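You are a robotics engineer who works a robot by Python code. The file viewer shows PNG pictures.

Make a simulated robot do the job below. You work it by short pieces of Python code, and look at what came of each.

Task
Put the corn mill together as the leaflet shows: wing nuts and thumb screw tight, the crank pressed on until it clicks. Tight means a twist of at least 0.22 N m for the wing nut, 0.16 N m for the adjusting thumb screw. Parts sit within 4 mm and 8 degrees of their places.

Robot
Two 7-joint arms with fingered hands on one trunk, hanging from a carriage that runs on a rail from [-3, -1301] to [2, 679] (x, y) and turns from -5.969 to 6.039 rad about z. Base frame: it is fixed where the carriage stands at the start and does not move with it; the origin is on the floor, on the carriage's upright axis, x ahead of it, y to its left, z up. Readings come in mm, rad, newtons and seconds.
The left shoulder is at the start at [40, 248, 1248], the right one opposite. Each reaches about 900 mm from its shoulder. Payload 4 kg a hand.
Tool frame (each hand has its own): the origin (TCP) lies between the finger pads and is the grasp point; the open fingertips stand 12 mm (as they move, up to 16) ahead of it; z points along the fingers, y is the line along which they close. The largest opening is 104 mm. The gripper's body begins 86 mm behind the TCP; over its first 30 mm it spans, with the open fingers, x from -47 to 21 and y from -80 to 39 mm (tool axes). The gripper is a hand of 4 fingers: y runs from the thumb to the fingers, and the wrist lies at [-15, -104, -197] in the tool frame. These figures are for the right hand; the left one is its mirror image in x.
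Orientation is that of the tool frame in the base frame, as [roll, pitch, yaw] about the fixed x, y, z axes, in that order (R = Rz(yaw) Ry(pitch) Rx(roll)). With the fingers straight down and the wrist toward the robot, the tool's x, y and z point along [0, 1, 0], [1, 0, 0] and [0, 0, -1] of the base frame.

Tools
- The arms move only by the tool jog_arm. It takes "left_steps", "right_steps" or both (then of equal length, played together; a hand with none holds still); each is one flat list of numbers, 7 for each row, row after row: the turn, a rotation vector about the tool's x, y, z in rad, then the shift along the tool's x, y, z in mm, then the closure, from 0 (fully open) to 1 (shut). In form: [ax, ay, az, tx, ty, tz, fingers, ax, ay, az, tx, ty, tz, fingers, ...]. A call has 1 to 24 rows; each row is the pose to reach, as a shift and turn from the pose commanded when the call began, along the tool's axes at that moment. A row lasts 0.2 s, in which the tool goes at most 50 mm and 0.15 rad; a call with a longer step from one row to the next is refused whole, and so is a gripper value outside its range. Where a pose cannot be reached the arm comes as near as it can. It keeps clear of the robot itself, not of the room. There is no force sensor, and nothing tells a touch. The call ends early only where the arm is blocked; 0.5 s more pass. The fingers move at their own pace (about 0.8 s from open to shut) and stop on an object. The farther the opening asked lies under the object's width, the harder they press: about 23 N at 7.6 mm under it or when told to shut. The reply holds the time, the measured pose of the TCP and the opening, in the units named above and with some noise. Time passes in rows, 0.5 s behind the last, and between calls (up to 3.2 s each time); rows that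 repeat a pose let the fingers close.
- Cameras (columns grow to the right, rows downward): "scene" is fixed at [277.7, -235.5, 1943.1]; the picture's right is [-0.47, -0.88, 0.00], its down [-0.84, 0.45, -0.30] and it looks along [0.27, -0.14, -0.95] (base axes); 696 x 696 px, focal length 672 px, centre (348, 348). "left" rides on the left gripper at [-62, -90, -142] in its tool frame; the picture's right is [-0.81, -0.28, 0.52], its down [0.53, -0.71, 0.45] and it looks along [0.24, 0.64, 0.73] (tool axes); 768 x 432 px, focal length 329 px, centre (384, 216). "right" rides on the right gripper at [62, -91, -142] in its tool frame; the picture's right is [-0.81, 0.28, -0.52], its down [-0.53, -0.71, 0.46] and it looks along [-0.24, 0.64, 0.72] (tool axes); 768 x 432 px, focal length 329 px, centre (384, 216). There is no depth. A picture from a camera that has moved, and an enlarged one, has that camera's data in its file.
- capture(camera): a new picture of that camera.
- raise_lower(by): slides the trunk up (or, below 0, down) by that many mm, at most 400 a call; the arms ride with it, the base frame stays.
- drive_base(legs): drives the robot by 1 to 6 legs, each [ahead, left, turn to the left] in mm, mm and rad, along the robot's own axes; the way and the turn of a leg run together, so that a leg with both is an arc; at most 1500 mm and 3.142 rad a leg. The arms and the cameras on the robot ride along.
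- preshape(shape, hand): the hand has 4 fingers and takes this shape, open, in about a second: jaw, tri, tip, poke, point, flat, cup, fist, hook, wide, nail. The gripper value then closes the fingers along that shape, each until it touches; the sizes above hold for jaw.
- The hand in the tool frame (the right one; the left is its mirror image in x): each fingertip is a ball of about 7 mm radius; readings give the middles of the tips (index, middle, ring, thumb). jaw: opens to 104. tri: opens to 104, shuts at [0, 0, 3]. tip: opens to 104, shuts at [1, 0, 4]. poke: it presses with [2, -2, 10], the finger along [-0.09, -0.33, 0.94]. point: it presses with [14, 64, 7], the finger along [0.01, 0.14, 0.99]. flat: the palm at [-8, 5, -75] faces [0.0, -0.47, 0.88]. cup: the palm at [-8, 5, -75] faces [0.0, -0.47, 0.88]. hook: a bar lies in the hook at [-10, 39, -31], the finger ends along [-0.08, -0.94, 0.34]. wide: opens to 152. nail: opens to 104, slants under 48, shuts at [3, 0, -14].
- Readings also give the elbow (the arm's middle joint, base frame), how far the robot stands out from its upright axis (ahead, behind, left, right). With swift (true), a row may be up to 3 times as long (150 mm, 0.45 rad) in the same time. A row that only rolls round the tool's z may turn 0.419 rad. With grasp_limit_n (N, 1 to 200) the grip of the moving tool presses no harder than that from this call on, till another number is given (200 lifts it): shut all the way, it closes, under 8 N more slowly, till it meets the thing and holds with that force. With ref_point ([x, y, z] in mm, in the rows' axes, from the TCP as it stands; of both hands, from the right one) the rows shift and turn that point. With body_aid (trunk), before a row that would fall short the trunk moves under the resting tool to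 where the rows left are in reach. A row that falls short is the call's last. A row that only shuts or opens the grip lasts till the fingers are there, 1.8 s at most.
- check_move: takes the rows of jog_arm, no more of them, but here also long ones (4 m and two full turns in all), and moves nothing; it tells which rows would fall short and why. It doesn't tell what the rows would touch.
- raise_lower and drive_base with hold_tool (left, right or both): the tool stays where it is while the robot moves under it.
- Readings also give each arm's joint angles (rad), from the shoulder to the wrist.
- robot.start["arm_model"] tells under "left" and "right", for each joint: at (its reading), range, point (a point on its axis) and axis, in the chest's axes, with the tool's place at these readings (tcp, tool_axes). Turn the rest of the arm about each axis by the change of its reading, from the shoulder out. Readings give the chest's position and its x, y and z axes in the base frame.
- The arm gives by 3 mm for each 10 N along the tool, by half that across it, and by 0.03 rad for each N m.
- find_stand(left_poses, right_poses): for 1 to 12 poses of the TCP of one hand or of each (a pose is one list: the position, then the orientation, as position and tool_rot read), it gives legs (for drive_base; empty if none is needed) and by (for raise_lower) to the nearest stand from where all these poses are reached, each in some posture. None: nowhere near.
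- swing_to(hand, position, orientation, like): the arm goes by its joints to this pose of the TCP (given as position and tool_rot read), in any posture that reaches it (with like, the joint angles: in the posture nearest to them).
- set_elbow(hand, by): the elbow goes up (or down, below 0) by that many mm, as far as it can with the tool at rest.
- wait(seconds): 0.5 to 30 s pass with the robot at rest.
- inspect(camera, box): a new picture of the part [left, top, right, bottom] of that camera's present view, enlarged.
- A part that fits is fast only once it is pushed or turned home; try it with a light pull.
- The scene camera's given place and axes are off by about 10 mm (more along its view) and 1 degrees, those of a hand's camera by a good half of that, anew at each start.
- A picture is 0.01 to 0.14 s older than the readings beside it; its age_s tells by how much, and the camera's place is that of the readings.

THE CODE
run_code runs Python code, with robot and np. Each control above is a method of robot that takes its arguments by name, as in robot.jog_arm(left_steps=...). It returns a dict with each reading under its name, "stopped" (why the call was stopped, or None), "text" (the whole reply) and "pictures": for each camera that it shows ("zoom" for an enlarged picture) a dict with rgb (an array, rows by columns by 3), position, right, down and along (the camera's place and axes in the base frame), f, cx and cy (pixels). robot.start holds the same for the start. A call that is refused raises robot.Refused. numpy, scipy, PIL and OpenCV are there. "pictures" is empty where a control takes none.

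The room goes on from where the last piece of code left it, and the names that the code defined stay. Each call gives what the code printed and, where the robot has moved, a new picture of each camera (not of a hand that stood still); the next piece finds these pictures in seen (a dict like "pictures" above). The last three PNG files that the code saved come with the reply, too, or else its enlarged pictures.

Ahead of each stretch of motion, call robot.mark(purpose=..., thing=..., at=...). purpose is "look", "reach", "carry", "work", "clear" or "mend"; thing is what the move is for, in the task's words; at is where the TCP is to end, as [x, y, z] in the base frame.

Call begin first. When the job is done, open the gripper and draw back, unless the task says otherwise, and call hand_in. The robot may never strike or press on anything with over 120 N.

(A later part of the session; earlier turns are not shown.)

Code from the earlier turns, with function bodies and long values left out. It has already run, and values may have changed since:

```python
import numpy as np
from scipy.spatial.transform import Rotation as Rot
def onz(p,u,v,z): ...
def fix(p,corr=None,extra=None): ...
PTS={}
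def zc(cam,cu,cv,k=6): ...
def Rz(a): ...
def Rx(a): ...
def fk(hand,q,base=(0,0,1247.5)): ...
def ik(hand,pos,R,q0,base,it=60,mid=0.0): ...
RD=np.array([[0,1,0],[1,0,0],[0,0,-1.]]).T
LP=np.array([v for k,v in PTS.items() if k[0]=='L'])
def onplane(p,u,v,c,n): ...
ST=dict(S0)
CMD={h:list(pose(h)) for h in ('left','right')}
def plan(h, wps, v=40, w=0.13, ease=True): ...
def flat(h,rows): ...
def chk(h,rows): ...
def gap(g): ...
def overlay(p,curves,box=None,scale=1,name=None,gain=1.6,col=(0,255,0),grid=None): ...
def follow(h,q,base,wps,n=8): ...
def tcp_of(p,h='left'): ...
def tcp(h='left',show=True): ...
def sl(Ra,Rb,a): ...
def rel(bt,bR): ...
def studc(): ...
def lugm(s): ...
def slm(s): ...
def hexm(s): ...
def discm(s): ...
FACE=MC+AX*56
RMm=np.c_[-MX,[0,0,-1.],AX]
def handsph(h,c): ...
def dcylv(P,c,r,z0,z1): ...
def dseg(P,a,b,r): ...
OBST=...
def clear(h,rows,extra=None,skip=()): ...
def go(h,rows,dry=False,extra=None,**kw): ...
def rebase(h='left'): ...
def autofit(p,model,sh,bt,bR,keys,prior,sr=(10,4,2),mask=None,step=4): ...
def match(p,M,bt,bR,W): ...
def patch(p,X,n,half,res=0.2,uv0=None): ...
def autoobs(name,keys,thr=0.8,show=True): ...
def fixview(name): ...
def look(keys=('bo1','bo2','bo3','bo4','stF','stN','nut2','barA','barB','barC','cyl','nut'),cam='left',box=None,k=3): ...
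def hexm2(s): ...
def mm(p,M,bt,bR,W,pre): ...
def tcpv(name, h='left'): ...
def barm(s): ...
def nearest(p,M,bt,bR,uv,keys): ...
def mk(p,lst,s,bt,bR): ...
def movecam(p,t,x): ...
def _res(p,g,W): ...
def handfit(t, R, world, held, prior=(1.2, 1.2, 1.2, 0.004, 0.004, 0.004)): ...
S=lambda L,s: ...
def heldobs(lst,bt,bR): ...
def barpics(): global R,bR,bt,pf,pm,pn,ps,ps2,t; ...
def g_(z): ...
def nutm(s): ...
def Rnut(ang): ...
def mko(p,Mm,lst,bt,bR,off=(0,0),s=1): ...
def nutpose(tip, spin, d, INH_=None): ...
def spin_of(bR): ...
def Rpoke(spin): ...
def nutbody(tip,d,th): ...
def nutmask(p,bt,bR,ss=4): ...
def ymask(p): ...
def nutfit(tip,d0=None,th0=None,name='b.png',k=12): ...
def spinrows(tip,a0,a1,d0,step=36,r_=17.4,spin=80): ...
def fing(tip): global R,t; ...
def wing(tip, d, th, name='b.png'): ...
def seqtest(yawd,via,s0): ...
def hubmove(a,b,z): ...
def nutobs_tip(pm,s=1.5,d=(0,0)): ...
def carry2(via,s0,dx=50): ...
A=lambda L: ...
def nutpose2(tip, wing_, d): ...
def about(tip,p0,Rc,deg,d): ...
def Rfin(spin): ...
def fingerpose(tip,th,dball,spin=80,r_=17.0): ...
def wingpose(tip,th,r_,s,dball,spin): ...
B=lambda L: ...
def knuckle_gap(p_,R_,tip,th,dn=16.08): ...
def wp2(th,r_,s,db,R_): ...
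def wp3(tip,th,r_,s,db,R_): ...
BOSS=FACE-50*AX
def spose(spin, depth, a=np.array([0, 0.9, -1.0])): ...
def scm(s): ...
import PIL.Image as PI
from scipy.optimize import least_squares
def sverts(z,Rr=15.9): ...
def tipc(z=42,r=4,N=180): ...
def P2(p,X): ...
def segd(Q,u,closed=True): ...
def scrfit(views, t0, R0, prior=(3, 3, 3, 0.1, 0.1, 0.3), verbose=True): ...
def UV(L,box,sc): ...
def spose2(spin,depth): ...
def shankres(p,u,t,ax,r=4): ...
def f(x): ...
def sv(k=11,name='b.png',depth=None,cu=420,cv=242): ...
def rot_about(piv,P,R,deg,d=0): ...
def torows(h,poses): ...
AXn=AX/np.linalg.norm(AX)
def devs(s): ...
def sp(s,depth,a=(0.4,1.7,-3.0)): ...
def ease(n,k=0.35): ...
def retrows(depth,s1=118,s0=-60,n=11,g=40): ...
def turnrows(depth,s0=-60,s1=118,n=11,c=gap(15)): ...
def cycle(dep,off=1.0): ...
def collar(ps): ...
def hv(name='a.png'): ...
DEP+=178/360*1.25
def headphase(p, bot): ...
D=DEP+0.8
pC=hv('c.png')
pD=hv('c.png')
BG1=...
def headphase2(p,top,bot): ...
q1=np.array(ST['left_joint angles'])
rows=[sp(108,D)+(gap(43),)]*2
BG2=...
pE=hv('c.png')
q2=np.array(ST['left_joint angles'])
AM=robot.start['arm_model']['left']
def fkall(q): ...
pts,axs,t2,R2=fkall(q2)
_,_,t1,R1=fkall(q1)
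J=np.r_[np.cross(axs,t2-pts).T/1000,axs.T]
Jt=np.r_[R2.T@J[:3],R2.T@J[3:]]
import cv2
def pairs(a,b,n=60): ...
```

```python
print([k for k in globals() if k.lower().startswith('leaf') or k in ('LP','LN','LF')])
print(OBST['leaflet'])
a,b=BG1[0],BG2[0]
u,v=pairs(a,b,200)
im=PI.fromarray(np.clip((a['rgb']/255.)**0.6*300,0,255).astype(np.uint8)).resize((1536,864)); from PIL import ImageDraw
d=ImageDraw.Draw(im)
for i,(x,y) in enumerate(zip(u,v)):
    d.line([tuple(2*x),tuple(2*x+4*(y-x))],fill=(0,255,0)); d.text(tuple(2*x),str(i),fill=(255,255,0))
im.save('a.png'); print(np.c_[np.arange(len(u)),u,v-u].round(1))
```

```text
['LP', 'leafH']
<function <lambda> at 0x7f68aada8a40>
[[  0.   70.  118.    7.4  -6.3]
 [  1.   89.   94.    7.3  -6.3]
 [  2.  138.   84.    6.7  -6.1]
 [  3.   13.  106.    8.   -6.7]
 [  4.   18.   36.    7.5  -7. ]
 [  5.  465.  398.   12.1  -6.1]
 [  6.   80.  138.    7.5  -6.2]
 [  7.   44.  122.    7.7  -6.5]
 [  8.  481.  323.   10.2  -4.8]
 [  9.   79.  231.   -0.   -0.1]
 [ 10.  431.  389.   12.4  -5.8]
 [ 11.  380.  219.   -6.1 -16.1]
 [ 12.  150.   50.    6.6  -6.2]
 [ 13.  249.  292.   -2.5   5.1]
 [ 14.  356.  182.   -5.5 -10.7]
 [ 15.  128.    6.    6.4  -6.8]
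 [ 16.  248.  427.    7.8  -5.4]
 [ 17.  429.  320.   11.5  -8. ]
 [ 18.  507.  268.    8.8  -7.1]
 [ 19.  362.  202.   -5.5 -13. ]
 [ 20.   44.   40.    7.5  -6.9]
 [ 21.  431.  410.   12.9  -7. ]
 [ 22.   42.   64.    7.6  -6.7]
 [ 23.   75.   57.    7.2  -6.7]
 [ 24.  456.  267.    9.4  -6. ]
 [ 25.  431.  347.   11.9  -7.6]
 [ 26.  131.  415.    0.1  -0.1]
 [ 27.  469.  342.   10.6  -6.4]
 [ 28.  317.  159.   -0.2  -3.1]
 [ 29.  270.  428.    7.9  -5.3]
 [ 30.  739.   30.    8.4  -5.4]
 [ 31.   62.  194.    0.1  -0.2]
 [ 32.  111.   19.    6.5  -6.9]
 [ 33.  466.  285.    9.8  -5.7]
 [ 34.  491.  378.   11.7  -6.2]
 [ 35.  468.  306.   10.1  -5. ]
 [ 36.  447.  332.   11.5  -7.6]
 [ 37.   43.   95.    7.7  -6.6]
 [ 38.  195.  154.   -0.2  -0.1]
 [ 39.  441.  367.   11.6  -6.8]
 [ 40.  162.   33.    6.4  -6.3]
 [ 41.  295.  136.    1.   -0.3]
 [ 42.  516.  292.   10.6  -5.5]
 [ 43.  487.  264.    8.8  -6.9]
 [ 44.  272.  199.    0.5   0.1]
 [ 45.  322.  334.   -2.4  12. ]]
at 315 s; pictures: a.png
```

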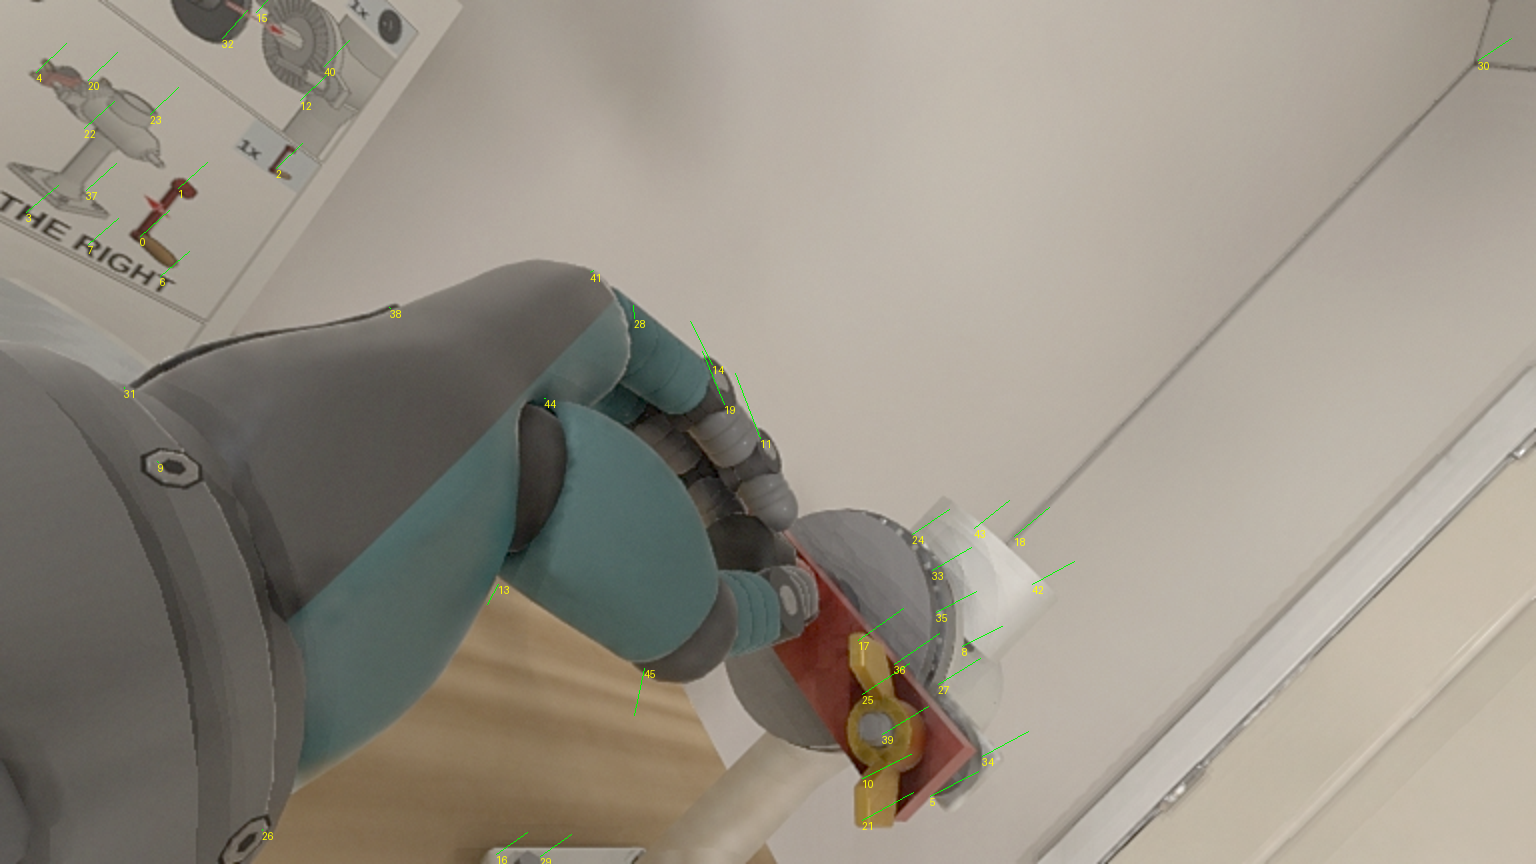

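```python
print(LP)
a=dict(BG1[0]); a['cam']='left'; af=fix(a); ta,Ra=tcp_of(a)
def rayd(p,u):
    d=np.array(p['along'])*p['f']+np.array(p['right'])*(u[0]-p['cx'])+np.array(p['down'])*(u[1]-p['cy']); return d/np.linalg.norm(d)
def hit(p,u,ax,val):
    d=rayd(p,u); o=np.array(p['position']); return o+d*(val-o[ax])/d[ax]
X=[];V=[]
for i in (0,1,2,3,4,6,7,12,15,20,22,23,32,37,40):
    Y=hit(af,u[i],0,830); Y=hit(af,u[i],0,790+(Y[2]-822)*0.27); X.append(Y); V.append(v[i])
for i,yv in ((5,-545),(10,-533),(17,-524),(21,-524),(39,-526),(24,-575),(33,-575),(35,-575),(42,-615)):
    X.append(hit(af,u[i],1,yv)); V.append(v[i])
for i in (16,29): X.append(hit(af,u[i],2,830)); V.append(v[i])
X.append(hit(af,u[30],2,2500)); V.append(v[30]); print(X[-1])
uh,vh=pairs(BG1[2],BG2[2]); z=dict(BG1[2]); z['cam']='left'; zf=fix(z)
i=np.argmin(np.linalg.norm(uh-[130,370],axis=1)); print(uh[i],vh[i]-uh[i])
Yh=hit(zf,uh[i],1,X[-1][1]); print(Yh); X.append(Yh); V.append(P2(af,Yh)[0]+(vh[i]-uh[i])/4)
X=np.array(X);V=np.array(V)
def f(x):
    Q=Rot.from_rotvec(Ra@x[3:]).as_matrix()
    Xp=ta+(X-ta-Ra@x[:3])@Q
    return (P2(af,Xp)-V).ravel()
s=least_squares(f,np.zeros(6),loss='soft_l1',f_scale=0.4); print(s.x.round(4),np.sqrt(np.diag(np.linalg.inv(s.jac.T@s.jac))).round(4)*0.3,s.fun.reshape(-1,2).round(1)[-5:])
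```

```text
[[ 840.45  -387.22   910.003]
 [ 840.588 -339.317  909.878]
 [ 918.485 -196.027 1044.474]
 [ 874.303 -297.236  968.28 ]
 [ 879.793 -223.568  977.561]
 [ 918.715 -226.554 1044.873]
 [ 880.014 -326.328  978.144]
 [ 836.88   -24.349  902.793]
 [ 918.131 -296.729 1044.273]
 [ 902.862 -150.657 1017.263]
 [ 929.259 -154.649 1062.995]
 [ 859.419  -60.822  941.616]
 [ 835.149 -282.642  900.253]
 [ 899.335 -269.95  1011.498]
 [ 838.957 -220.507  906.662]
 [ 853.142 -170.428  931.169]
 [ 874.096 -398.056  968.157]
 [ 932.58   -77.027 1068.183]
 [ 919.109 -327.752 1045.858]
 [ 937.007 -113.197 1075.65 ]
 [ 917.823 -397.86  1044.157]
 [ 914.816  -55.606 1037.573]
 [ 935.37   -41.401 1073.056]
 [ 880.122 -124.941  977.782]
 [ 889.474  -59.207  993.68 ]
 [ 831.732 -182.545  893.613]
 [ 819.844 -210.983  873.607]
 [ 856.208 -279.178  936.761]
 [ 822.961 -304.931  878.933]
 [ 818.259  -68.824  870.486]
 [ 866.071 -342.601  954.174]
 [ 888.164 -162.948  991.668]
 [ 905.889  -72.549 1021.732]
 [ 811.178 -279.526  858.588]
 [ 874.538 -196.92   968.255]
 [ 919.915  -84.935 1046.517]
 [ 898.992 -371.442 1011.193]
 [ 852.013 -199.786  929.411]
 [ 836.196 -419.247  902.945]
 [ 889.286  -90.096  993.512]
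 [ 924.182 -125.184 1053.908]
 [ 879.512  -23.158  976.114]
 [ 924.579  -22.868 1054.238]
 [ 874.892  -95.598  968.542]
 [ 831.107  -95.545  892.809]]
[ 1058.805 -1705.56   2500.   ]
[133. 366.] [17.995 -7.565]
[  588.128 -1705.56   1077.666]
[ 7.25  -0.329  0.17   0.     0.008 -0.006] [0.074 0.063 0.137 0.001 0.    0.   ] [[-0.7  0.1]
 [-0.1  0.1]
 [-0.5  0.2]
 [-0.1  0. ]
 [ 0.5 -0.3]]
at 315 s; pictures: none, as the robot has not moved
```

```python
pk=fix(zc('scene',168,392,5.5)); PI.fromarray(np.clip((pk['rgb']/255.)**0.75*290,0,255).astype(np.uint8)).resize((1044,1044),PI.LANCZOS).save('a.png')
pr_=fix(zc('scene',522,190,12)); PI.fromarray(np.clip((pr_['rgb']/255.)**0.75*290,0,255).astype(np.uint8)).save('b.png')
pl_=fix(zc('scene',235,225,4.5)); PI.fromarray(np.clip((pl_['rgb']/255.)**0.75*290,0,255).astype(np.uint8)).resize((1044,1044),PI.LANCZOS).save('c.png')
print(PTS)
```

```text
{'L0': array([ 836.228, -390.239,  910.752]), 'L1': array([ 836.334, -342.168,  910.7  ]), 'L10': array([ 914.557, -198.449, 1045.775]), 'L11': array([ 870.225, -299.965,  969.265]), 'L12': array([ 875.734, -226.068,  978.601]), 'L13': array([ 914.858, -229.078, 1046.079]), 'L14': array([ 875.97 , -329.149,  979.141]), 'L15': array([832.547, -26.26 , 903.788]), 'L16': array([ 914.261, -299.46 , 1045.474]), 'L17': array([ 898.833, -152.942, 1018.54 ]), 'L18': array([ 925.365, -156.954, 1064.373]), 'L19': array([855.225, -62.823, 942.64 ]), 'L2': array([ 830.881, -285.314,  901.035]), 'L20': array([ 895.385, -272.602, 1012.603]), 'L21': array([ 834.681, -222.981,  907.526]), 'L22': array([ 848.96 , -172.744,  932.075]), 'L23': array([ 870.052, -401.114,  969.065]), 'L24': array([ 928.673,  -79.114, 1069.627]), 'L25': array([ 915.263, -330.583, 1047.032]), 'L26': array([ 933.137, -115.387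, 1077.084]), 'L27': array([ 914.01 , -400.923, 1045.262]), 'L28': array([ 910.806,  -57.629, 1038.972]), 'L29': array([ 931.471,  -43.39 , 1074.528]), 'L3': array([ 876.059, -127.126,  978.866]), 'L30': array([885.43 , -61.231, 994.851]), 'L31': array([ 827.381, -184.906,  894.557]), 'L32': array([ 815.441, -213.421,  874.419]), 'L33': array([ 852.031, -281.843,  937.676]), 'L34': array([ 818.525, -307.652,  879.847]), 'L35': array([813.877, -70.807, 871.329]), 'L36': array([ 861.966, -345.473,  955.087]), 'L37': array([ 884.142, -165.263,  992.766]), 'L38': array([ 901.838,  -74.616, 1023.087]), 'L39': array([ 806.69 , -282.172,  859.414]), 'L4': array([ 870.448, -199.335,  969.281]), 'L40': array([ 915.942,  -87.041, 1047.915]), 'L41': array([ 895.065, -374.413, 1012.24 ]), 'L42': array([ 847.916, -202.182,  930.177]), 'L43': array([ 831.959, -422.374,  903.655]), 'L44': array([885.222, -92.181, 994.701]), 'L5': array([ 920.247, -127.404, 1055.292]), 'L6': array([875.311, -25.093, 977.411]), 'L7': array([ 920.615,  -24.803, 1055.685]), 'L8': array([870.821, -97.685, 969.569]), 'L9': array([826.777, -97.621, 893.671]), 'barA': array([ 592.177, -380.438,  833.104]), 'barB': array([ 486.265, -402.222,  833.225]), 'barC': array([ 539.278, -391.358,  843.314]), 'cyl': array([ 660.118, -233.896,  848.197]), 'hexh': array([ 524.635, -156.059,  841.433]), 'hub': array([629.291,   1.302, 852.898]), 'lfBL': array([790.424, -21.573, 831.067]), 'lug1': array([542.005, -43.355, 841.618]), 'nut': array([ 704.136, -260.699,  834.314]), 'screw': array([ 584.005, -315.117,  865.483]), 'bo1': array([ 645.844, -597.054,  835.985]), 'bo2': array([ 581.9  , -596.84 ,  835.925]), 'bo3': array([ 581.587, -670.904,  835.909]), 'stF': array([ 667.848, -528.021, 1004.972]), 'stN': array([ 559.891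, -527.705, 1004.97 ]), 'nut2': array([ 579.486, -459.252,  830.181]), 'bo4': array([ 645.771, -671.1  ,  836.035])}
at 315 s; pictures: a.png, b.png, c.png
```

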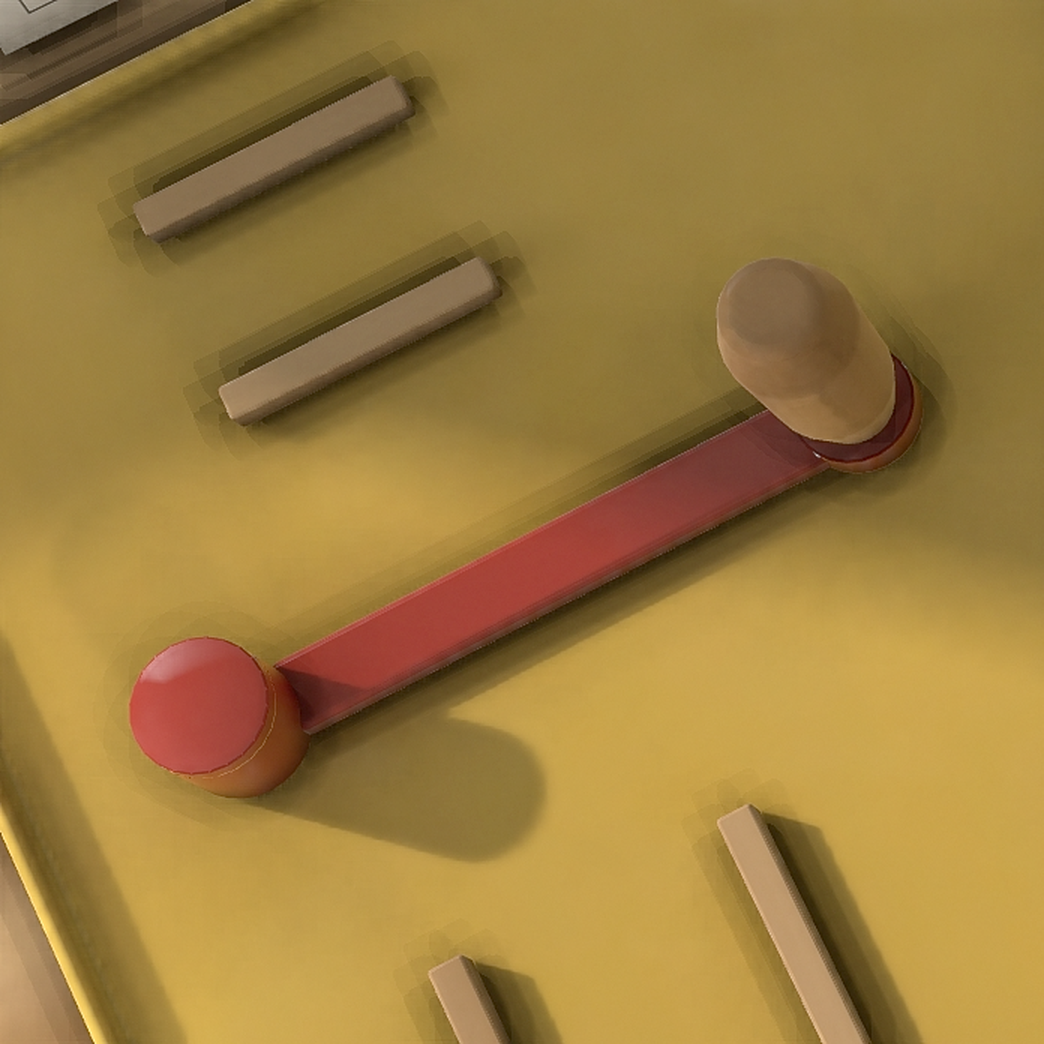

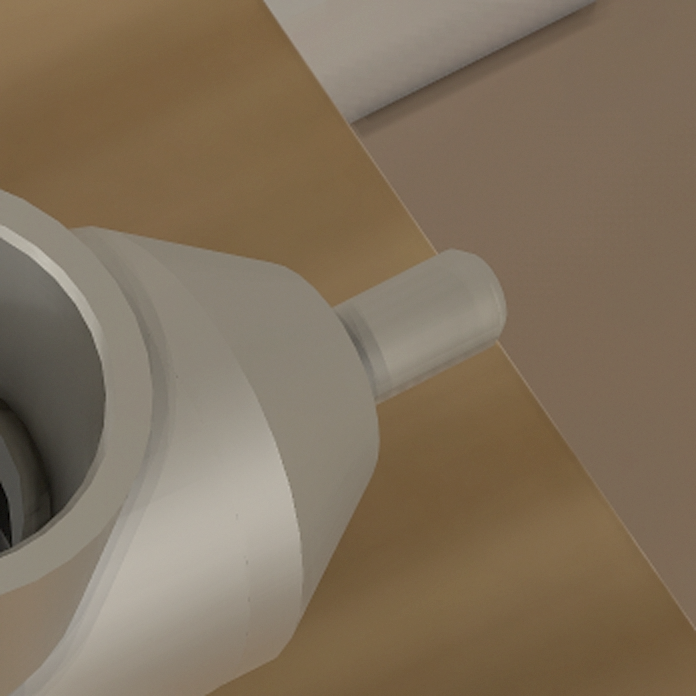

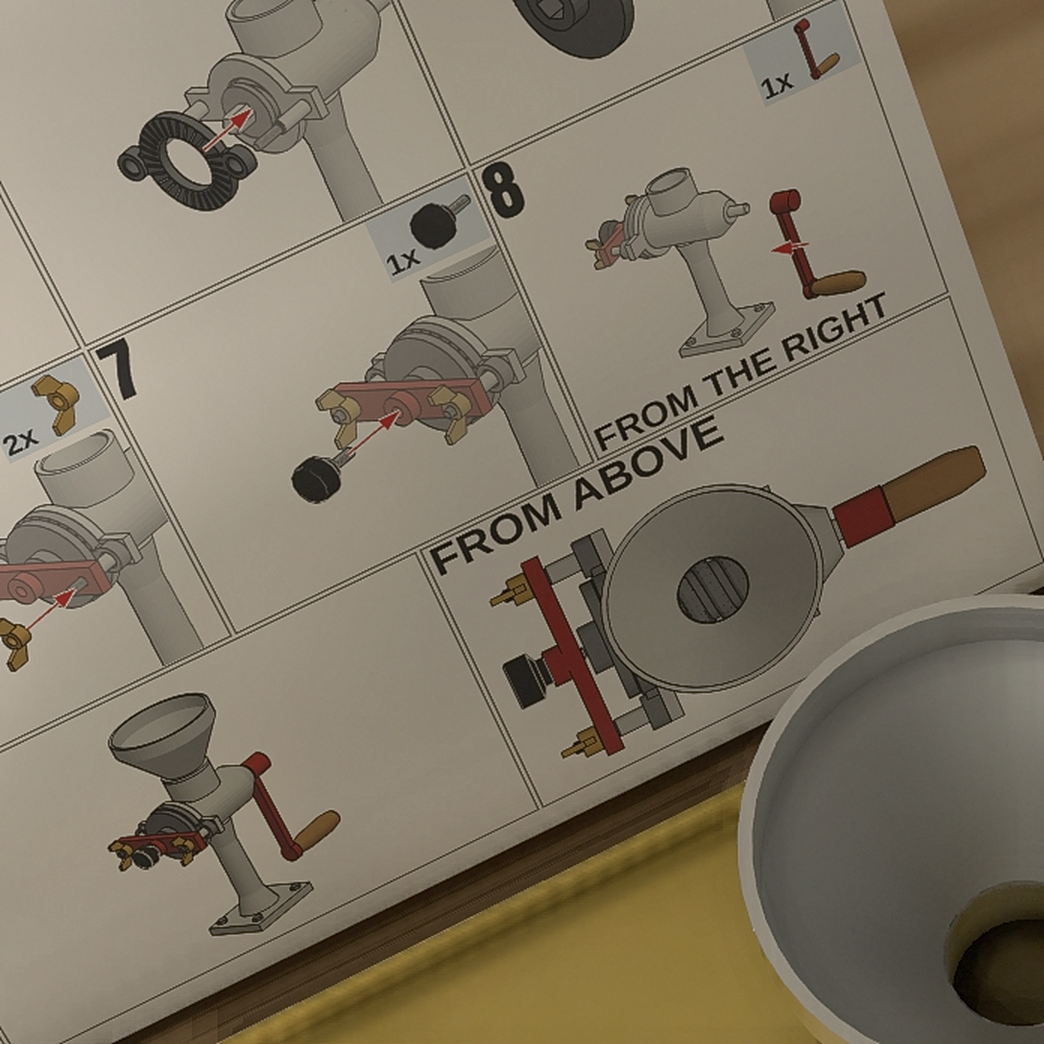

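```python
pk1=fix(zc('scene',136,414,14)); overlay(pk1,[],box=[0,0,696,696],scale=1.4,name='a.png',gain=1.5,grid=50)
pk2=fix(zc('scene',203,375,14)); overlay(pk2,[],box=[0,0,696,696],scale=1.4,name='b.png',gain=1.5,grid=50)
pl_=fix(zc('scene',268,238,8.5)); 
# rectify the leaflet's top view
n_=np.linalg.svd(LP-LP.mean(0))[2][2]; c_=LP.mean(0); e1=np.array([0,-1.,0]); e1-=n_*(e1@n_); e1/=np.linalg.norm(e1); e2=np.cross(n_,e1); e2*=-np.sign(e2[2])
o_=onplane(pl_,348,348,c_,n_); gx,gy=np.meshgrid(np.arange(-70,70,0.1),np.arange(-35,35,0.1))
Q=P2(pl_,o_+gx.reshape(-1,1)*e1+gy.reshape(-1,1)*e2).reshape(gx.shape+(2,)).astype(np.float32)
PI.fromarray(np.clip((cv2.remap(pl_['rgb'],Q[...,0],Q[...,1],cv2.INTER_CUBIC)/255.)**0.75*300,0,255).astype(np.uint8)).save('c.png')
```

```text
a.png box [0, 0, 696, 696] scale 1.4
b.png box [0, 0, 696, 696] scale 1.4
at 315 s; pictures: a.png, b.png, c.png
```

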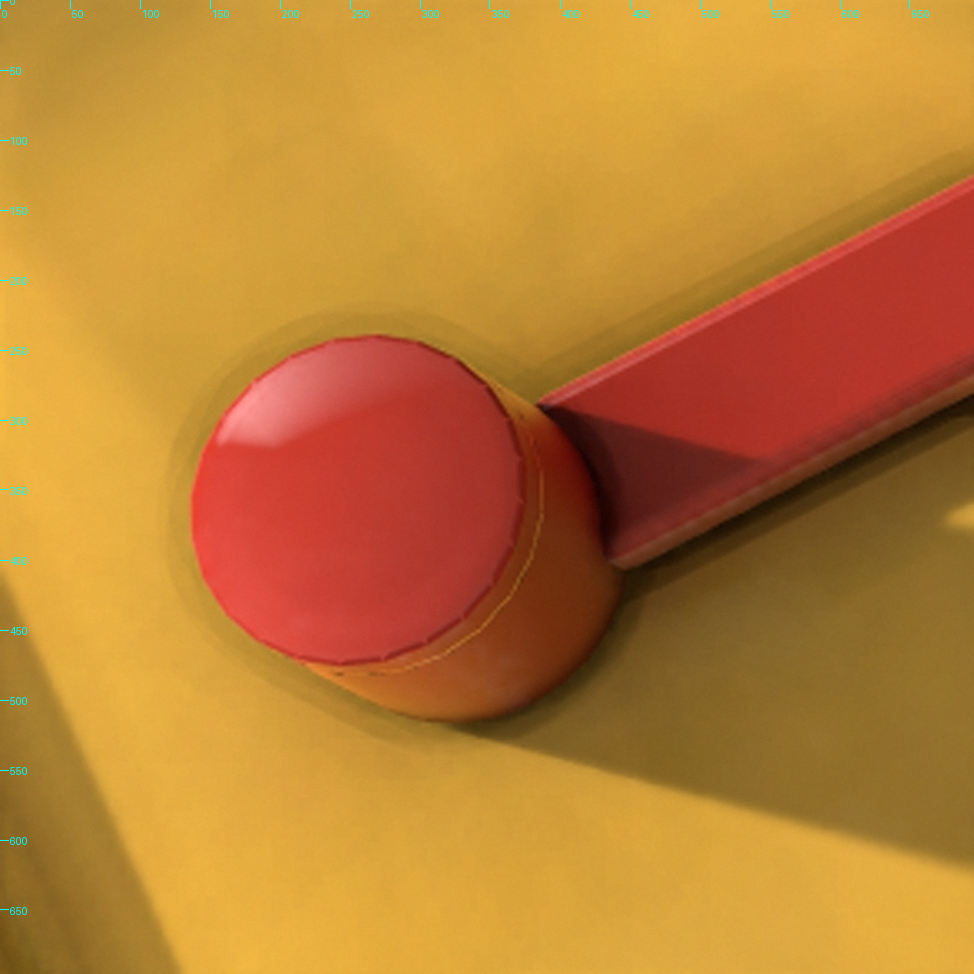

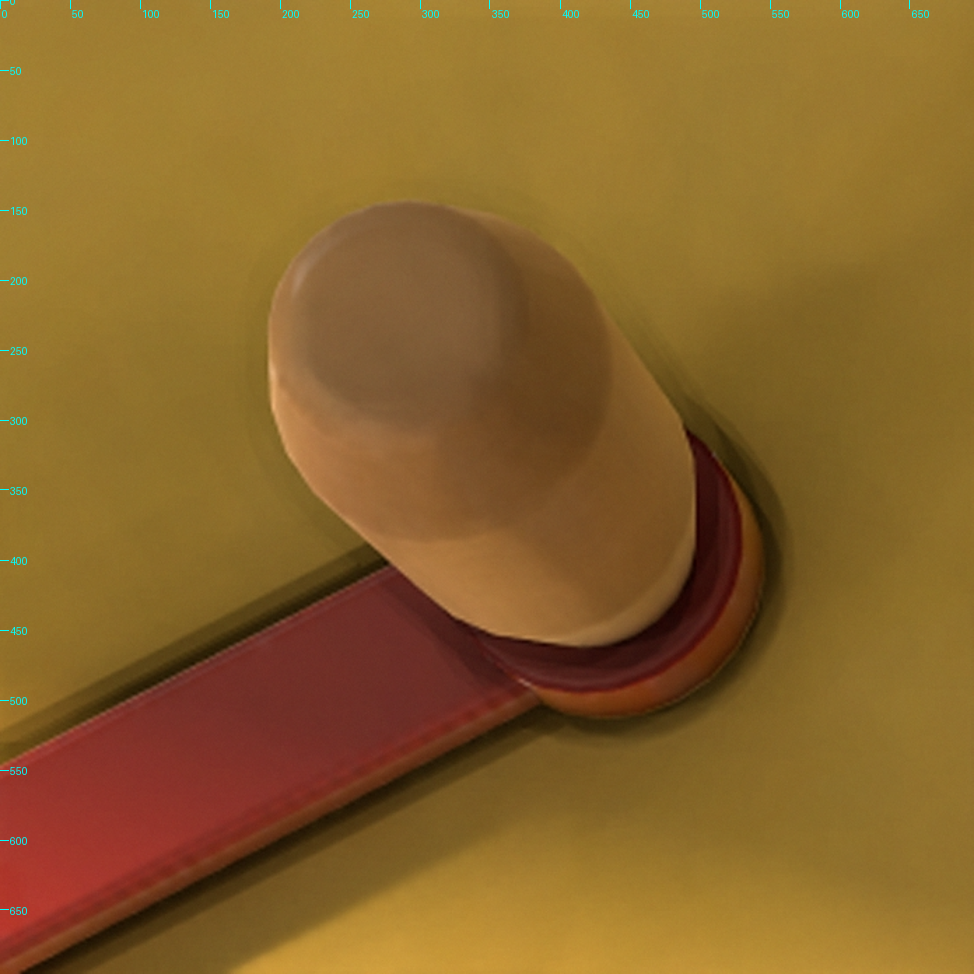

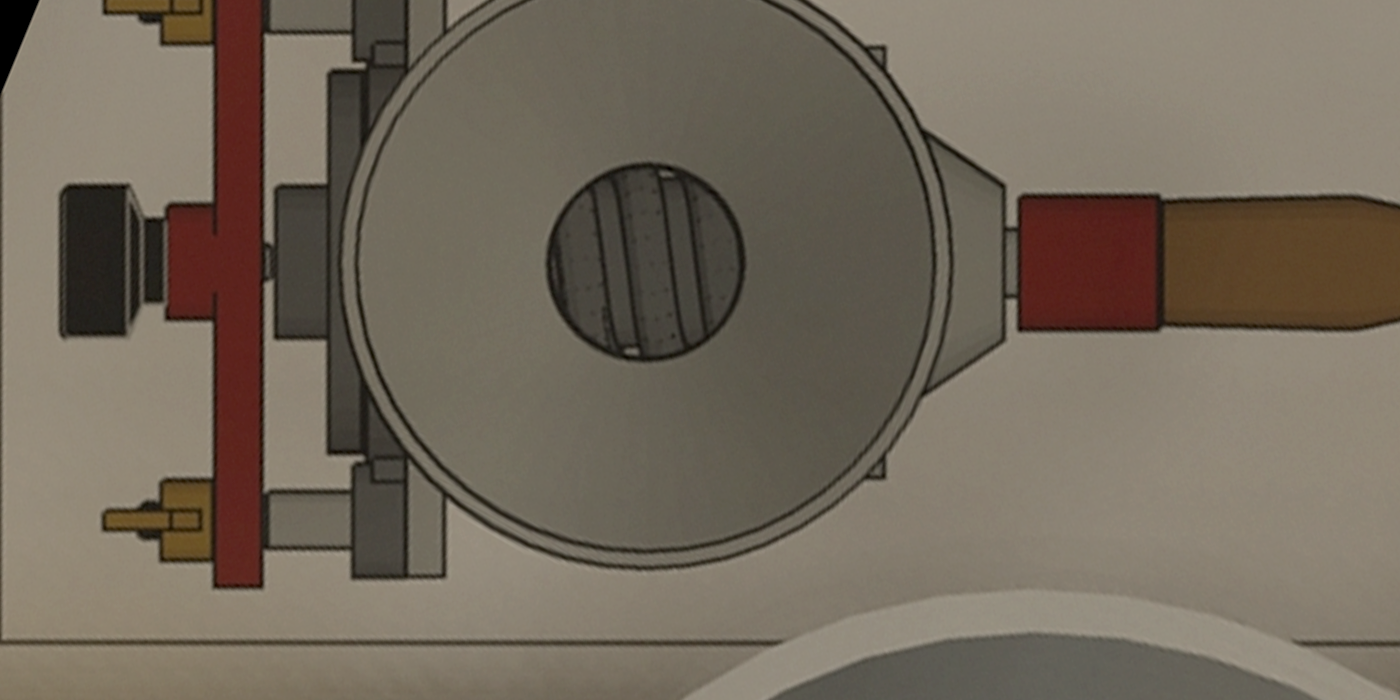

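```python
qR=np.array(ST['right_joint angles']); qL=np.array(ST['left_joint angles'])
B0=(-400,-0.397,1245.0)
print(fk('right',qR,B0)); print(ST['right_position'],ST['right_elbow'])
print(robot.start['arm_model']['right']['range'])
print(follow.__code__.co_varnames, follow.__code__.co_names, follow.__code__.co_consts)
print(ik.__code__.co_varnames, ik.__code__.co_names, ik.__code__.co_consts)
def rpy(R): return list(Rot.from_matrix(R).as_euler('xyz'))
HUB=np.array([629.3,1.3,853.3])
RpA=Rz(np.radians(90))@RD; RpB=Rz(np.radians(-90))@RD
RmA=Rx(np.pi/2)@RpA; RmB=Rx(np.pi/2)@RpB
print(RmA.round(2),RmB.round(2))
Ppk=HUB+[0,0,-6]; Pmt=FACE+AXn*152
for Rp,Rm in ((RpA,RmA),(RpB,RmB)):
    for L in ([list(Ppk)+rpy(Rp),list(Ppk+[0,0,100])+rpy(Rp)],[list(Pmt)+rpy(Rm),list(Pmt+AXn*60)+rpy(Rm)]):
        print(robot.find_stand(right_poses=[[float(x) for x in l] for l in L])['text'][:300])
```

```text
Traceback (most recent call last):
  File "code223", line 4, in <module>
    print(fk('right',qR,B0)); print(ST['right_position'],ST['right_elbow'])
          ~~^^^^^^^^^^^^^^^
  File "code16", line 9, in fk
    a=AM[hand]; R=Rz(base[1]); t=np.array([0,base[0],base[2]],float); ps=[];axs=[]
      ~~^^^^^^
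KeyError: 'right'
at 315 s; pictures: none, as the robot has not moved
```

```python
AML=AM; AM=robot.start['arm_model']
print(fk('right',qR,B0)); print(ST['right_position'],ST['right_elbow'])
print(robot.start['arm_model']['right']['range'])
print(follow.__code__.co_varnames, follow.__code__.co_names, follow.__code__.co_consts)
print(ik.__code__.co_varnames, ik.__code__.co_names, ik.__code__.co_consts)
def rpy(R): return list(Rot.from_matrix(R).as_euler('xyz'))
HUB=np.array([629.3,1.3,853.3])
RpA=Rz(np.radians(90))@RD; RpB=Rz(np.radians(-90))@RD
RmA=Rx(np.pi/2)@RpA; RmB=Rx(np.pi/2)@RpB
print(RmA.round(2),RmB.round(2))
Ppk=HUB+[0,0,-6]; Pmt=FACE+AXn*152
for Rp,Rm in ((RpA,RmA),(RpB,RmB)):
    for L in ([list(Ppk)+rpy(Rp),list(Ppk+[0,0,100])+rpy(Rp)],[list(Pmt)+rpy(Rm),list(Pmt+AXn*60)+rpy(Rm)]):
        print(robot.find_stand(right_poses=[[float(x) for x in l] for l in L])['text'][:300])
```

```text
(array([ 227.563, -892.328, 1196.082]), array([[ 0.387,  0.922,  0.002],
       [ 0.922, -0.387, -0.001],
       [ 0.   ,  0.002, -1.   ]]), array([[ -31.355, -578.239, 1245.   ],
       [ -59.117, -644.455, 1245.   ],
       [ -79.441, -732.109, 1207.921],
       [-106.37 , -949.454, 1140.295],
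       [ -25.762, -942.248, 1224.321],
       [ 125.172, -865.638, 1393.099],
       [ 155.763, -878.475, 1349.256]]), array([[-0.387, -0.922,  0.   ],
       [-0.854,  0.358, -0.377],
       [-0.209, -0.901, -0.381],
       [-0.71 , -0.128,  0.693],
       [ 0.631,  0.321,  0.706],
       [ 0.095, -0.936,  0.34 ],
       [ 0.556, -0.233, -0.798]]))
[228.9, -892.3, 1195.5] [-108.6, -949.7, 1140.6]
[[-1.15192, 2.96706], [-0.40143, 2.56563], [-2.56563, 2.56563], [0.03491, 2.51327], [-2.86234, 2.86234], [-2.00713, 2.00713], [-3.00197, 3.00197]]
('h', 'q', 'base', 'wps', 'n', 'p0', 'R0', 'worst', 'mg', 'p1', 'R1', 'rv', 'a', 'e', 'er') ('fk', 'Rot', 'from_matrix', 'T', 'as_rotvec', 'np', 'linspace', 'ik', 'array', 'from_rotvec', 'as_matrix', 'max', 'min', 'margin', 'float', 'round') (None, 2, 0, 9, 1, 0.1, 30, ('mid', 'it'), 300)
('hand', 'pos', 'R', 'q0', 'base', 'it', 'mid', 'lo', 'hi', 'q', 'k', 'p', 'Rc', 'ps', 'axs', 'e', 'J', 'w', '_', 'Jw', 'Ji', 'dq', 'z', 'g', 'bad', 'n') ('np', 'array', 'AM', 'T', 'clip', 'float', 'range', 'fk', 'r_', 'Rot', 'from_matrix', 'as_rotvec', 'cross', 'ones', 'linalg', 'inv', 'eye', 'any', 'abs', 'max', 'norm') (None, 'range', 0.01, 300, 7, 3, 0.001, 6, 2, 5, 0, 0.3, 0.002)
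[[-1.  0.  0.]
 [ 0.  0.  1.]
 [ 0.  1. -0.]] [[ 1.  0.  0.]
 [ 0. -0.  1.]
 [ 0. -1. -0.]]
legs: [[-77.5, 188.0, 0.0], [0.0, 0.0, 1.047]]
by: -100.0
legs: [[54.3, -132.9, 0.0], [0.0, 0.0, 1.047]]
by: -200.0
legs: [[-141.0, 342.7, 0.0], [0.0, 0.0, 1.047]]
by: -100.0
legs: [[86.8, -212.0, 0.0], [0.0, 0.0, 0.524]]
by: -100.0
at 315 s; pictures: scene
```

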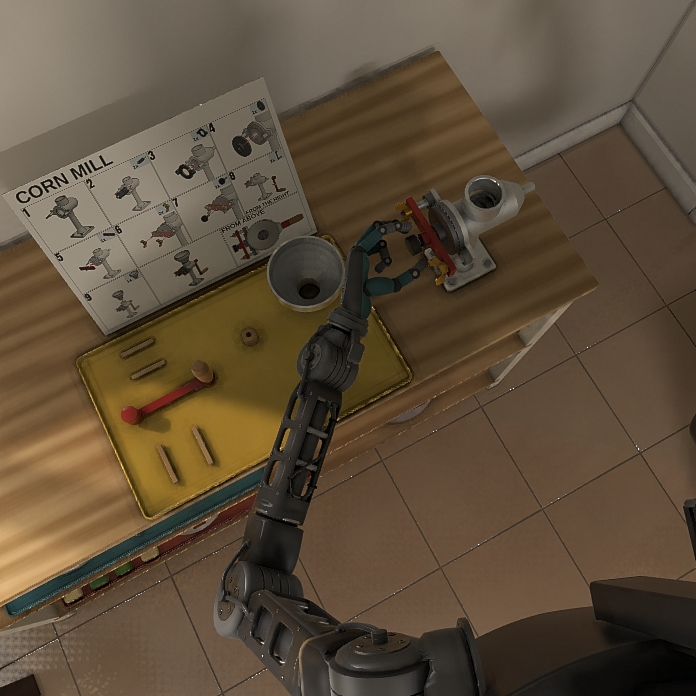

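```python
np.set_printoptions(linewidth=200,suppress=True,precision=3)
print(ik('right',np.array([240,-880,1190.]),fk('right',qR,B0)[1],qR,B0))
print(follow('right',qR,B0,[(np.array([240,-880,1190.]),fk('right',qR,B0)[1])]))
def relp(P,R,Bf,Bt):
    # pose carried along when the base goes from Bf to Bt
    Q=Rz(Bt[1]-Bf[1]); return np.array([0,Bt[0],Bt[2]])+Q@(P-np.array([0,Bf[0],Bf[2]])),Q@R
for name,Rp,Rm,cands in (('A',RpA,RmA,[(-200,0.5),(-100,0.4),(-250,0.65),(0,0.2),(-300,0.8),(-150,0.6)]),('B',RpB,RmB,[(0,0.6),(200,0.0),(300,-0.2),(100,0.3),(400,-0.4)])):
    for y,hd in cands:
        for z in (1245,1170):
            B=(y,hd,z); o=follow('right',qR,B,[(Ppk+[-60,-60,200],Rp),(Ppk+[0,0,60],Rp),(Ppk,Rp)])
            print(name,B,o)
```

```text
(array([ 0.44 ,  1.172,  0.201,  2.344,  1.27 , -1.824,  0.654]), np.float64(0.00040889741318047635), np.float64(9.437733901107887e-07))
(array([-0.086,  1.478,  0.61 ,  2.344,  1.434, -1.529,  0.719]), np.float64(0.0), np.float64(0.17))
A (-200, 0.5, 1245) (array([-1.142,  2.5  ,  0.566,  1.674,  2.757, -0.2  , -1.095]), np.float64(143.3), np.float64(0.0))
A (-200, 0.5, 1170) (array([-1.142,  2.52 ,  0.673,  1.59 ,  2.578, -0.339, -0.881]), np.float64(90.5), np.float64(0.0))
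A (-100, 0.4, 1245) (array([-1.142,  2.529,  0.53 ,  1.655,  2.84 , -0.265, -1.245]), np.float64(110.0), np.float64(0.0))
A (-100, 0.4, 1170) (array([-1.142,  2.522,  0.63 ,  1.567,  2.76 , -0.417, -1.144]), np.float64(57.4), np.float64(0.0))
A (-250, 0.65, 1245) (array([-1.142,  2.524,  0.496,  1.608,  2.842, -0.176, -1.063]), np.float64(108.5), np.float64(0.0))
A (-250, 0.65, 1170) (array([-1.142,  2.524,  0.603,  1.519,  2.654, -0.327, -0.861]), np.float64(56.5), np.float64(0.0))
A (0, 0.2, 1245) (array([-1.142,  2.556,  0.564,  1.653,  2.843, -0.351, -1.378]), np.float64(131.6), np.float64(0.0))
A (0, 0.2, 1170) (array([-1.142,  2.501,  0.679,  1.6  ,  2.748, -0.492, -1.285]), np.float64(91.1), np.float64(0.0))
A (-300, 0.8, 1245) (array([-1.142,  2.476,  0.462,  1.586,  2.563, -0.143, -0.72 ]), np.float64(92.7), np.float64(0.0))
A (-300, 0.8, 1170) (array([-1.142,  2.555,  0.505,  1.425,  2.78 , -0.326, -0.865]), np.float64(22.8), np.float64(0.0))
A (-150, 0.6, 1245) (array([-1.142,  2.483,  0.458,  1.632,  2.747, -0.215, -1.056]), np.float64(72.2), np.float64(0.0))
A (-150, 0.6, 1170) (array([-1.142,  2.483,  0.542,  1.511,  2.807, -0.404, -1.094]), np.float64(6.3), np.float64(0.0))
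B (0, 0.6, 1245) (array([-1.105,  2.556,  0.427,  1.668,  1.828, -1.238,  2.915]), np.float64(89.4), np.float64(0.0))
B (0, 0.6, 1170) (array([-1.138,  2.556,  0.59 ,  1.562,  1.833, -1.482,  2.873]), np.float64(24.7), np.float64(0.0))
B (200, 0.0, 1245) (array([ 1.308,  0.25 , -1.719,  0.966,  1.015, -1.712,  2.364]), np.float64(0.1), np.float64(0.15))
B (200, 0.0, 1170) (array([ 1.524,  0.296, -1.873,  1.107,  1.236, -1.747,  2.401]), np.float64(0.1), np.float64(0.13))
B (300, -0.2, 1245) (array([ 1.245,  0.075, -1.561,  0.676,  0.794, -1.604,  2.065]), np.float64(0.1), np.float64(0.19))
B (300, -0.2, 1170) (array([ 1.44 ,  0.16 , -1.736,  0.867,  1.037, -1.682,  2.119]), np.float64(0.1), np.float64(0.18))
B (100, 0.3, 1245) (array([-1.112,  2.556,  0.557,  1.722,  1.642, -1.229,  2.794]), np.float64(143.7), np.float64(0.0))
B (100, 0.3, 1170) (array([-1.142,  2.556,  0.718,  1.642,  1.654, -1.449,  2.744]), np.float64(86.1), np.float64(0.0))
B (400, -0.4, 1245) (array([ 1.215, -0.209, -1.141,  0.214,  0.347, -1.349,  1.734]), np.float64(30.1), np.float64(0.18))
B (400, -0.4, 1170) (array([ 1.317, -0.127, -1.293,  0.387,  0.54 , -1.532,  1.723]), np.float64(14.2), np.float64(0.17))
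at 315 s; pictures: none, as the robot has not moved
```

```python
print(AM['right']['at'],AM['left']['at'])
LO,HI=np.array(AM['right']['range']).T
def marg(q): return np.min(np.minimum(q-LO,HI-q))
rng=np.random.default_rng(0)
def sols(h,P,R,B,n=40):
    out=[]
    for i in range(n):
        q0=np.array([rng.uniform(-0.3,1.6),rng.uniform(0,1.2),rng.uniform(-1.5,0.5),rng.uniform(0.8,2),rng.uniform(-2.5,2.5),rng.uniform(-1.8,1.8),rng.uniform(-2.8,2.8)])
        q,e,er=ik(h,P,R,q0,B,it=50)
        if e<0.5 and er<0.005: out.append((q,fk(h,q,B)[2][3]))
    return out
def show(h,P,R,B,n=30):
    o=sols(h,P,R,B,n)
    for sg in (-1,1):
        for s5 in (-1,1):
            oo=[x for x in o if np.sign(x[0][5])==sg and np.sign(x[0][4])==s5 and x[0][1]<1.6]
            if oo:
                q,el=max(oo,key=lambda x:marg(x[0])); print('   ',q.round(2),'m',round(marg(q),2),'el',el.round(0))
for name,Rp,Bs in (('A',RpA,[(-200,0.5,1245),(-100,0.4,1200),(-250,0.7,1200)]),('B',RpB,[(200,0,1200),(0,0.5,1200)])):
    for B in Bs: print('pick',name,B); show('right',Ppk,Rp,B)
for name,Rm,Bs in (('A',RmA,[(-600,0.3,1200),(-700,0.2,1200),(-550,0.0,1150)]),('B',RmB,[(-600,0.2,1200),(-700,0.3,1245)])):
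    for B in Bs: print('mount',name,B); show('right',Pmt,Rm,B)
```

```text
[0.37245, 1.13481, 0.31189, 2.33734, 1.26798, -1.86488, 0.59376] [1.5132, -0.07138, -0.78679, 1.36136, 0.59551, -2.0101, 0.89431]
pick A (-200, 0.5, 1245)
    [ 1.27  0.54 -1.64  1.11  1.86 -0.71 -0.71] m 0.92 el [ 468. -387. 1157.]
    [ 1.37  0.53 -1.82  1.11 -1.11  0.64  2.38] m 0.62 el [ 473. -381. 1179.]
pick A (-100, 0.4, 1200)
    [ 1.05  0.65 -1.17  1.31  1.57 -1.   -0.72] m 1.01 el [ 427. -379. 1074.]
    [ 1.5   0.67 -1.89  1.31 -1.03  0.69  2.31] m 0.67 el [ 453. -372. 1170.]
pick A (-250, 0.7, 1200)
    [ 1.15  0.77 -1.34  1.32  1.57 -0.83 -0.46] m 1.17 el [ 501. -421. 1102.]
    [ 1.51  0.76 -1.91  1.32 -1.18  0.59  2.61] m 0.39 el [ 515. -405. 1174.]
pick B (200, 0, 1200)
    [ 1.46  0.28 -1.85  1.06  1.18 -1.72  2.4 ] m 0.29 el [ 357. -109. 1155.]
    [ 1.42  0.29 -1.78  1.06 -2.02  1.75 -0.76] m 0.25 el [ 355. -112. 1145.]
    [ 0.73 -0.33  0.05  1.06  2.19  1.83 -1.62] m 0.07 el [269.  56. 993.]
pick B (0, 0.5, 1200)
mount A (-600, 0.3, 1200)
    [ 0.4   0.26  0.39  1.11  2.3  -1.69 -1.46] m 0.32 el [ 281. -874.  926.]
    [ 0.42  0.78 -0.45  1.11 -0.    1.49  1.25] m 0.51 el [ 294. -998.  992.]
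    [ 0.43  0.79 -0.48  1.11  0.02  1.49  1.23] m 0.51 el [  295. -1001.   995.]
mount A (-700, 0.2, 1200)
    [ 1.    0.71 -1.47  1.04 -2.56 -1.45 -2.27] m 0.3 el [  347. -1075.  1060.]
    [ 0.51  0.18  0.03  1.04  2.36 -1.51 -1.63] m 0.49 el [ 278. -957.  936.]
    [ 0.54  0.4  -0.34  1.04 -0.39  1.4   1.34] m 0.61 el [  289. -1013.   955.]
    [ 0.67  0.58 -0.78  1.04  0.03  1.37  1.14] m 0.64 el [  310. -1055.   993.]
mount A (-550, 0.0, 1150)
    [ 1.19  0.59 -1.63  0.74 -2.51 -1.7  -1.99] m 0.31 el [ 306. -953. 1042.]
    [ 0.78  0.17  0.14  0.74  2.25 -1.77 -1.47] m 0.24 el [ 286. -857.  945.]
    [ 0.9   0.5  -0.8   0.74 -0.03  1.62  1.38] m 0.38 el [ 285. -934.  983.]
    [ 0.94  0.53 -0.94  0.74  0.09  1.63  1.34] m 0.38 el [ 288. -940.  993.]
mount B (-600, 0.2, 1200)
    [ 0.67  1.01 -0.58  1.55  1.96 -1.3   1.99] m 0.71 el [  275. -1069.  1070.]
    [ 1.07  1.17 -1.17  1.55 -0.89  1.1  -1.27] m 0.91 el [  283. -1089.  1138.]
mount B (-700, 0.3, 1245)
    [ 0.73  1.07 -0.84  1.65  1.99 -0.99  2.05] m 0.87 el [  319. -1148.  1127.]
    [ 0.67  1.04 -0.75  1.65 -1.2   1.03 -1.07] m 0.87 el [  316. -1144.  1116.]
at 315 s; pictures: none, as the robot has not moved
```

```python
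sc_=fix(dict(robot.capture(camera='scene')['pictures']['scene'],cam='scene'))
print('table corners',onz(sc_,597,288,820),onz(sc_,437,50,820),onz(sc_,0,600,820))
for B in [(-150,0.45,1245),(-200,0.55,1245),(-100,0.35,1245)]: print('pick',B); show('right',Ppk,RpA,B)
for B in [(-750,0.3,1245),(-700,0.45,1245),(-800,0.45,1245),(-650,0.45,1245)]: print('mount',B); show('right',Pmt,RmA,B)
HT=np.array([684.8,-363,925.]); NK=np.array([613.6,-634,1140.])
for B in [(-750,0.3,1245),(-700,0.45,1245),(-700,0.2,1245)]:
    for yw in (0,-25):
        print('hopper',B,yw); show('left',HT,Rz(np.radians(yw))@RD,B,16); print('  neck'); show('left',NK+[0,0,30],Rz(np.radians(yw-20))@RD,B,16)
```

```text
table corners [ 449.98  -823.405  820.   ] [1027.359 -830.342  820.   ] [462.054 306.806 820.   ]
pick (-150, 0.45, 1245)
    [ 1.19  0.6  -1.51  1.18  1.77 -0.78 -0.74] m 1.0 el [ 452. -383. 1142.]
    [ 0.72  0.35 -0.58  1.18 -2.06  1.22  2.32] m 0.68 el [ 388. -345. 1029.]
pick (-200, 0.55, 1245)
    [ 1.1   0.62 -1.35  1.19  1.61 -0.82 -0.64] m 1.02 el [ 466. -397. 1123.]
    [ 1.45  0.59 -1.96  1.19 -1.01  0.56  2.38] m 0.61 el [ 486. -379. 1198.]
pick (-100, 0.35, 1245)
    [ 1.14  0.56 -1.41  1.16  1.73 -0.87 -0.83] m 0.96 el [ 423. -365. 1127.]
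    [ 1.35  0.55 -1.78  1.16 -1.09  0.71  2.23] m 0.77 el [ 438. -359. 1174.]
mount (-750, 0.3, 1245)
    [ 0.44  0.18  0.06  1.    2.36 -1.51 -1.75] m 0.49 el [ 286. -983.  970.]
    [ 0.58  0.56 -0.71  1.    0.    1.37  1.04] m 0.63 el [  325. -1071.  1018.]
mount (-700, 0.45, 1245)
    [ 1.18  0.99 -2.04  1.19 -2.16 -1.68 -2.57] m 0.33 el [  418. -1058.  1155.]
    [ 0.35  0.07  0.62  1.19  2.07 -1.73 -1.52] m 0.28 el [ 282. -885.  951.]
    [ 0.24  0.7  -0.3   1.19 -0.07  1.4   1.12] m 0.61 el [  312. -1050.  1006.]
    [ 0.26  0.75 -0.38  1.19  0.    1.4   1.08] m 0.61 el [  318. -1057.  1015.]
mount (-800, 0.45, 1245)
    [ 0.99  0.85 -1.66  1.16 -2.31 -1.45 -2.57] m 0.43 el [  418. -1122.  1112.]
    [ 0.36  0.04  0.37  1.16  2.13 -1.53 -1.67] m 0.44 el [ 281. -968.  952.]
    [ 0.36  0.54 -0.37  1.16 -0.18  1.27  1.09] m 0.73 el [  326. -1092.   988.]
    [ 0.44  0.66 -0.61  1.16  0.07  1.27  0.95] m 0.74 el [  346. -1113.  1013.]
mount (-650, 0.45, 1245)
    [ 0.3   0.2   0.58  1.16  2.21 -1.73 -1.52] m 0.27 el [ 283. -878.  951.]
    [ 0.17  0.53  0.1   1.16 -0.4   1.53  1.36] m 0.48 el [ 286. -974.  976.]
    [ 0.2   0.79 -0.3   1.16  0.01  1.48  1.13] m 0.53 el [  310. -1025.  1021.]
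hopper (-750, 0.3, 1245) 0
    [ 0.97 -0.18  0.27  0.81 -0.08 -1.14 -0.4 ] m 0.22 el [ 249. -464. 1089.]
    [ 1.41  0.36 -1.65  0.81  1.42 -0.73  0.22] m 0.76 el [ 235. -327. 1193.]
    [ 1.54  0.33 -1.97  0.81 -1.44  0.62 -2.92] m 0.09 el [ 242. -332. 1223.]
  neck
    [ 1.87  0.24 -1.66  1.3   1.58 -1.04  0.48] m 0.64 el [ 246. -365. 1338.]
    [ 1.97  0.23 -1.8   1.3  -1.44  0.96 -2.67] m 0.33 el [ 239. -371. 1363.]
hopper (-750, 0.3, 1245) -25
    [ 1.46  0.23 -1.89  0.45  2.27 -0.79 -0.75] m 0.42 el [ 257. -364. 1200.]
    [ 1.21  0.16 -0.73  0.46 -2.01  1.03  2.44] m 0.42 el [ 253. -379. 1153.]
  neck
    [ 1.61  0.2  -1.27  1.16  1.57 -1.23 -0.14] m 0.6 el [ 263. -371. 1267.]
    [ 2.09  0.15 -2.08  1.16 -0.72  0.82  2.79] m 0.21 el [ 235. -394. 1394.]
hopper (-700, 0.45, 1245) 0
    [ 1.33 -0.05 -1.36  0.44  1.23 -0.8   0.05] m 0.35 el [ 232. -364. 1174.]
  neck
    [ 1.66 -0.12 -1.32  1.04  1.29 -1.22  0.38] m 0.28 el [ 243. -384. 1281.]
    [ 1.65 -0.12 -1.31  1.04 -1.86  1.22 -2.76] m 0.24 el [ 243. -384. 1280.]
hopper (-700, 0.45, 1245) -25
  neck
    [ 1.82 -0.14 -1.6   0.86  1.96 -1.06 -0.27] m 0.27 el [ 238. -392. 1321.]
hopper (-700, 0.2, 1245) 0
    [ 1.12  0.48 -1.09  1.08  0.89 -0.98  0.36] m 0.88 el [ 236. -271. 1127.]
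    [ 1.22  0.51 -1.29  1.08 -2.14  0.91 -2.72] m 0.28 el [ 239. -261. 1150.]
  neck
    [ 2.09  0.23 -1.95  1.38  1.76 -0.89  0.61] m 0.62 el [ 261. -347. 1394.]
    [ 1.73  0.28 -1.46  1.38 -1.8   1.21 -2.54] m 0.47 el [ 287. -328. 1300.]
hopper (-700, 0.2, 1245) -25
    [ 1.35  0.5  -1.51  0.9   1.64 -0.79 -0.32] m 0.87 el [ 251. -264. 1181.]
    [ 1.04  0.37 -0.75  0.9  -2.09  1.07  2.74] m 0.26 el [ 244. -298. 1107.]
  neck
    [ 1.57  0.25 -1.22  1.26  1.45 -1.26  0.01] m 0.65 el [ 295. -334. 1255.]
at 315 s; pictures: none, as the robot has not moved
```

```python
B1=(-130,0.40,1245.); B2=(-730,0.2,1245.)
rebase('right')
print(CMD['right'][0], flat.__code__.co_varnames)
PL0,RL0=CMD['left'][0].copy(),CMD['left'][1].copy()
Rz0=Rz(B0[1])
Ppark=np.array([0,B0[0],0])+Rz0@np.array([500,190,1110.])
Rdown=Rz(B0[1]+np.radians(-5))@RD
R60=RMm@Rz(np.radians(70))
Rpark=sl(R60,Rdown,0.7)
wl=[(PL0-AXn*22,RL0,gap(43)),(PL0-AXn*55+[-15,0,40],RMm@Rz(np.radians(92)),gap(43)),((PL0+Ppark)/2+[0,10,25],sl(R60,Rpark,0.3),gap(60)),(Ppark,Rpark,gap(60))]
rl=plan('left',wl,v=28); go('left',rl,dry=True); print(Ppark)
Ppre,Rpre=relp(np.array([570,-60,1110.]),RpA,B1,B0); print(Ppre)
rr=plan('right',[(Ppre,Rpre,0.0)],v=28); print(len(rr),chk('right',rr))
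o=follow('left',np.array(ST['left_joint angles']),B0,[(w[0],w[1]) for w in wl]); print(o)
```

```text
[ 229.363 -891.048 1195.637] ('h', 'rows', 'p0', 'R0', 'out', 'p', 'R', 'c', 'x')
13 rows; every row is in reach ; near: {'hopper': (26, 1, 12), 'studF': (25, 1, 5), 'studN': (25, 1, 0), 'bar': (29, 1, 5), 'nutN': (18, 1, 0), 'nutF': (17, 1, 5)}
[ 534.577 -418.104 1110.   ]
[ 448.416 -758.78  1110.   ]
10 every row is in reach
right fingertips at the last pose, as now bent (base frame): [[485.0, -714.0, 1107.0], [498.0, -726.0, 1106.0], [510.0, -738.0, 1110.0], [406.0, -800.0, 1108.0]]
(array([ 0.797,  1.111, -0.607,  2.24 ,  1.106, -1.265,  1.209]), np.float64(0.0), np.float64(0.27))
at 315 s; pictures: scene
```

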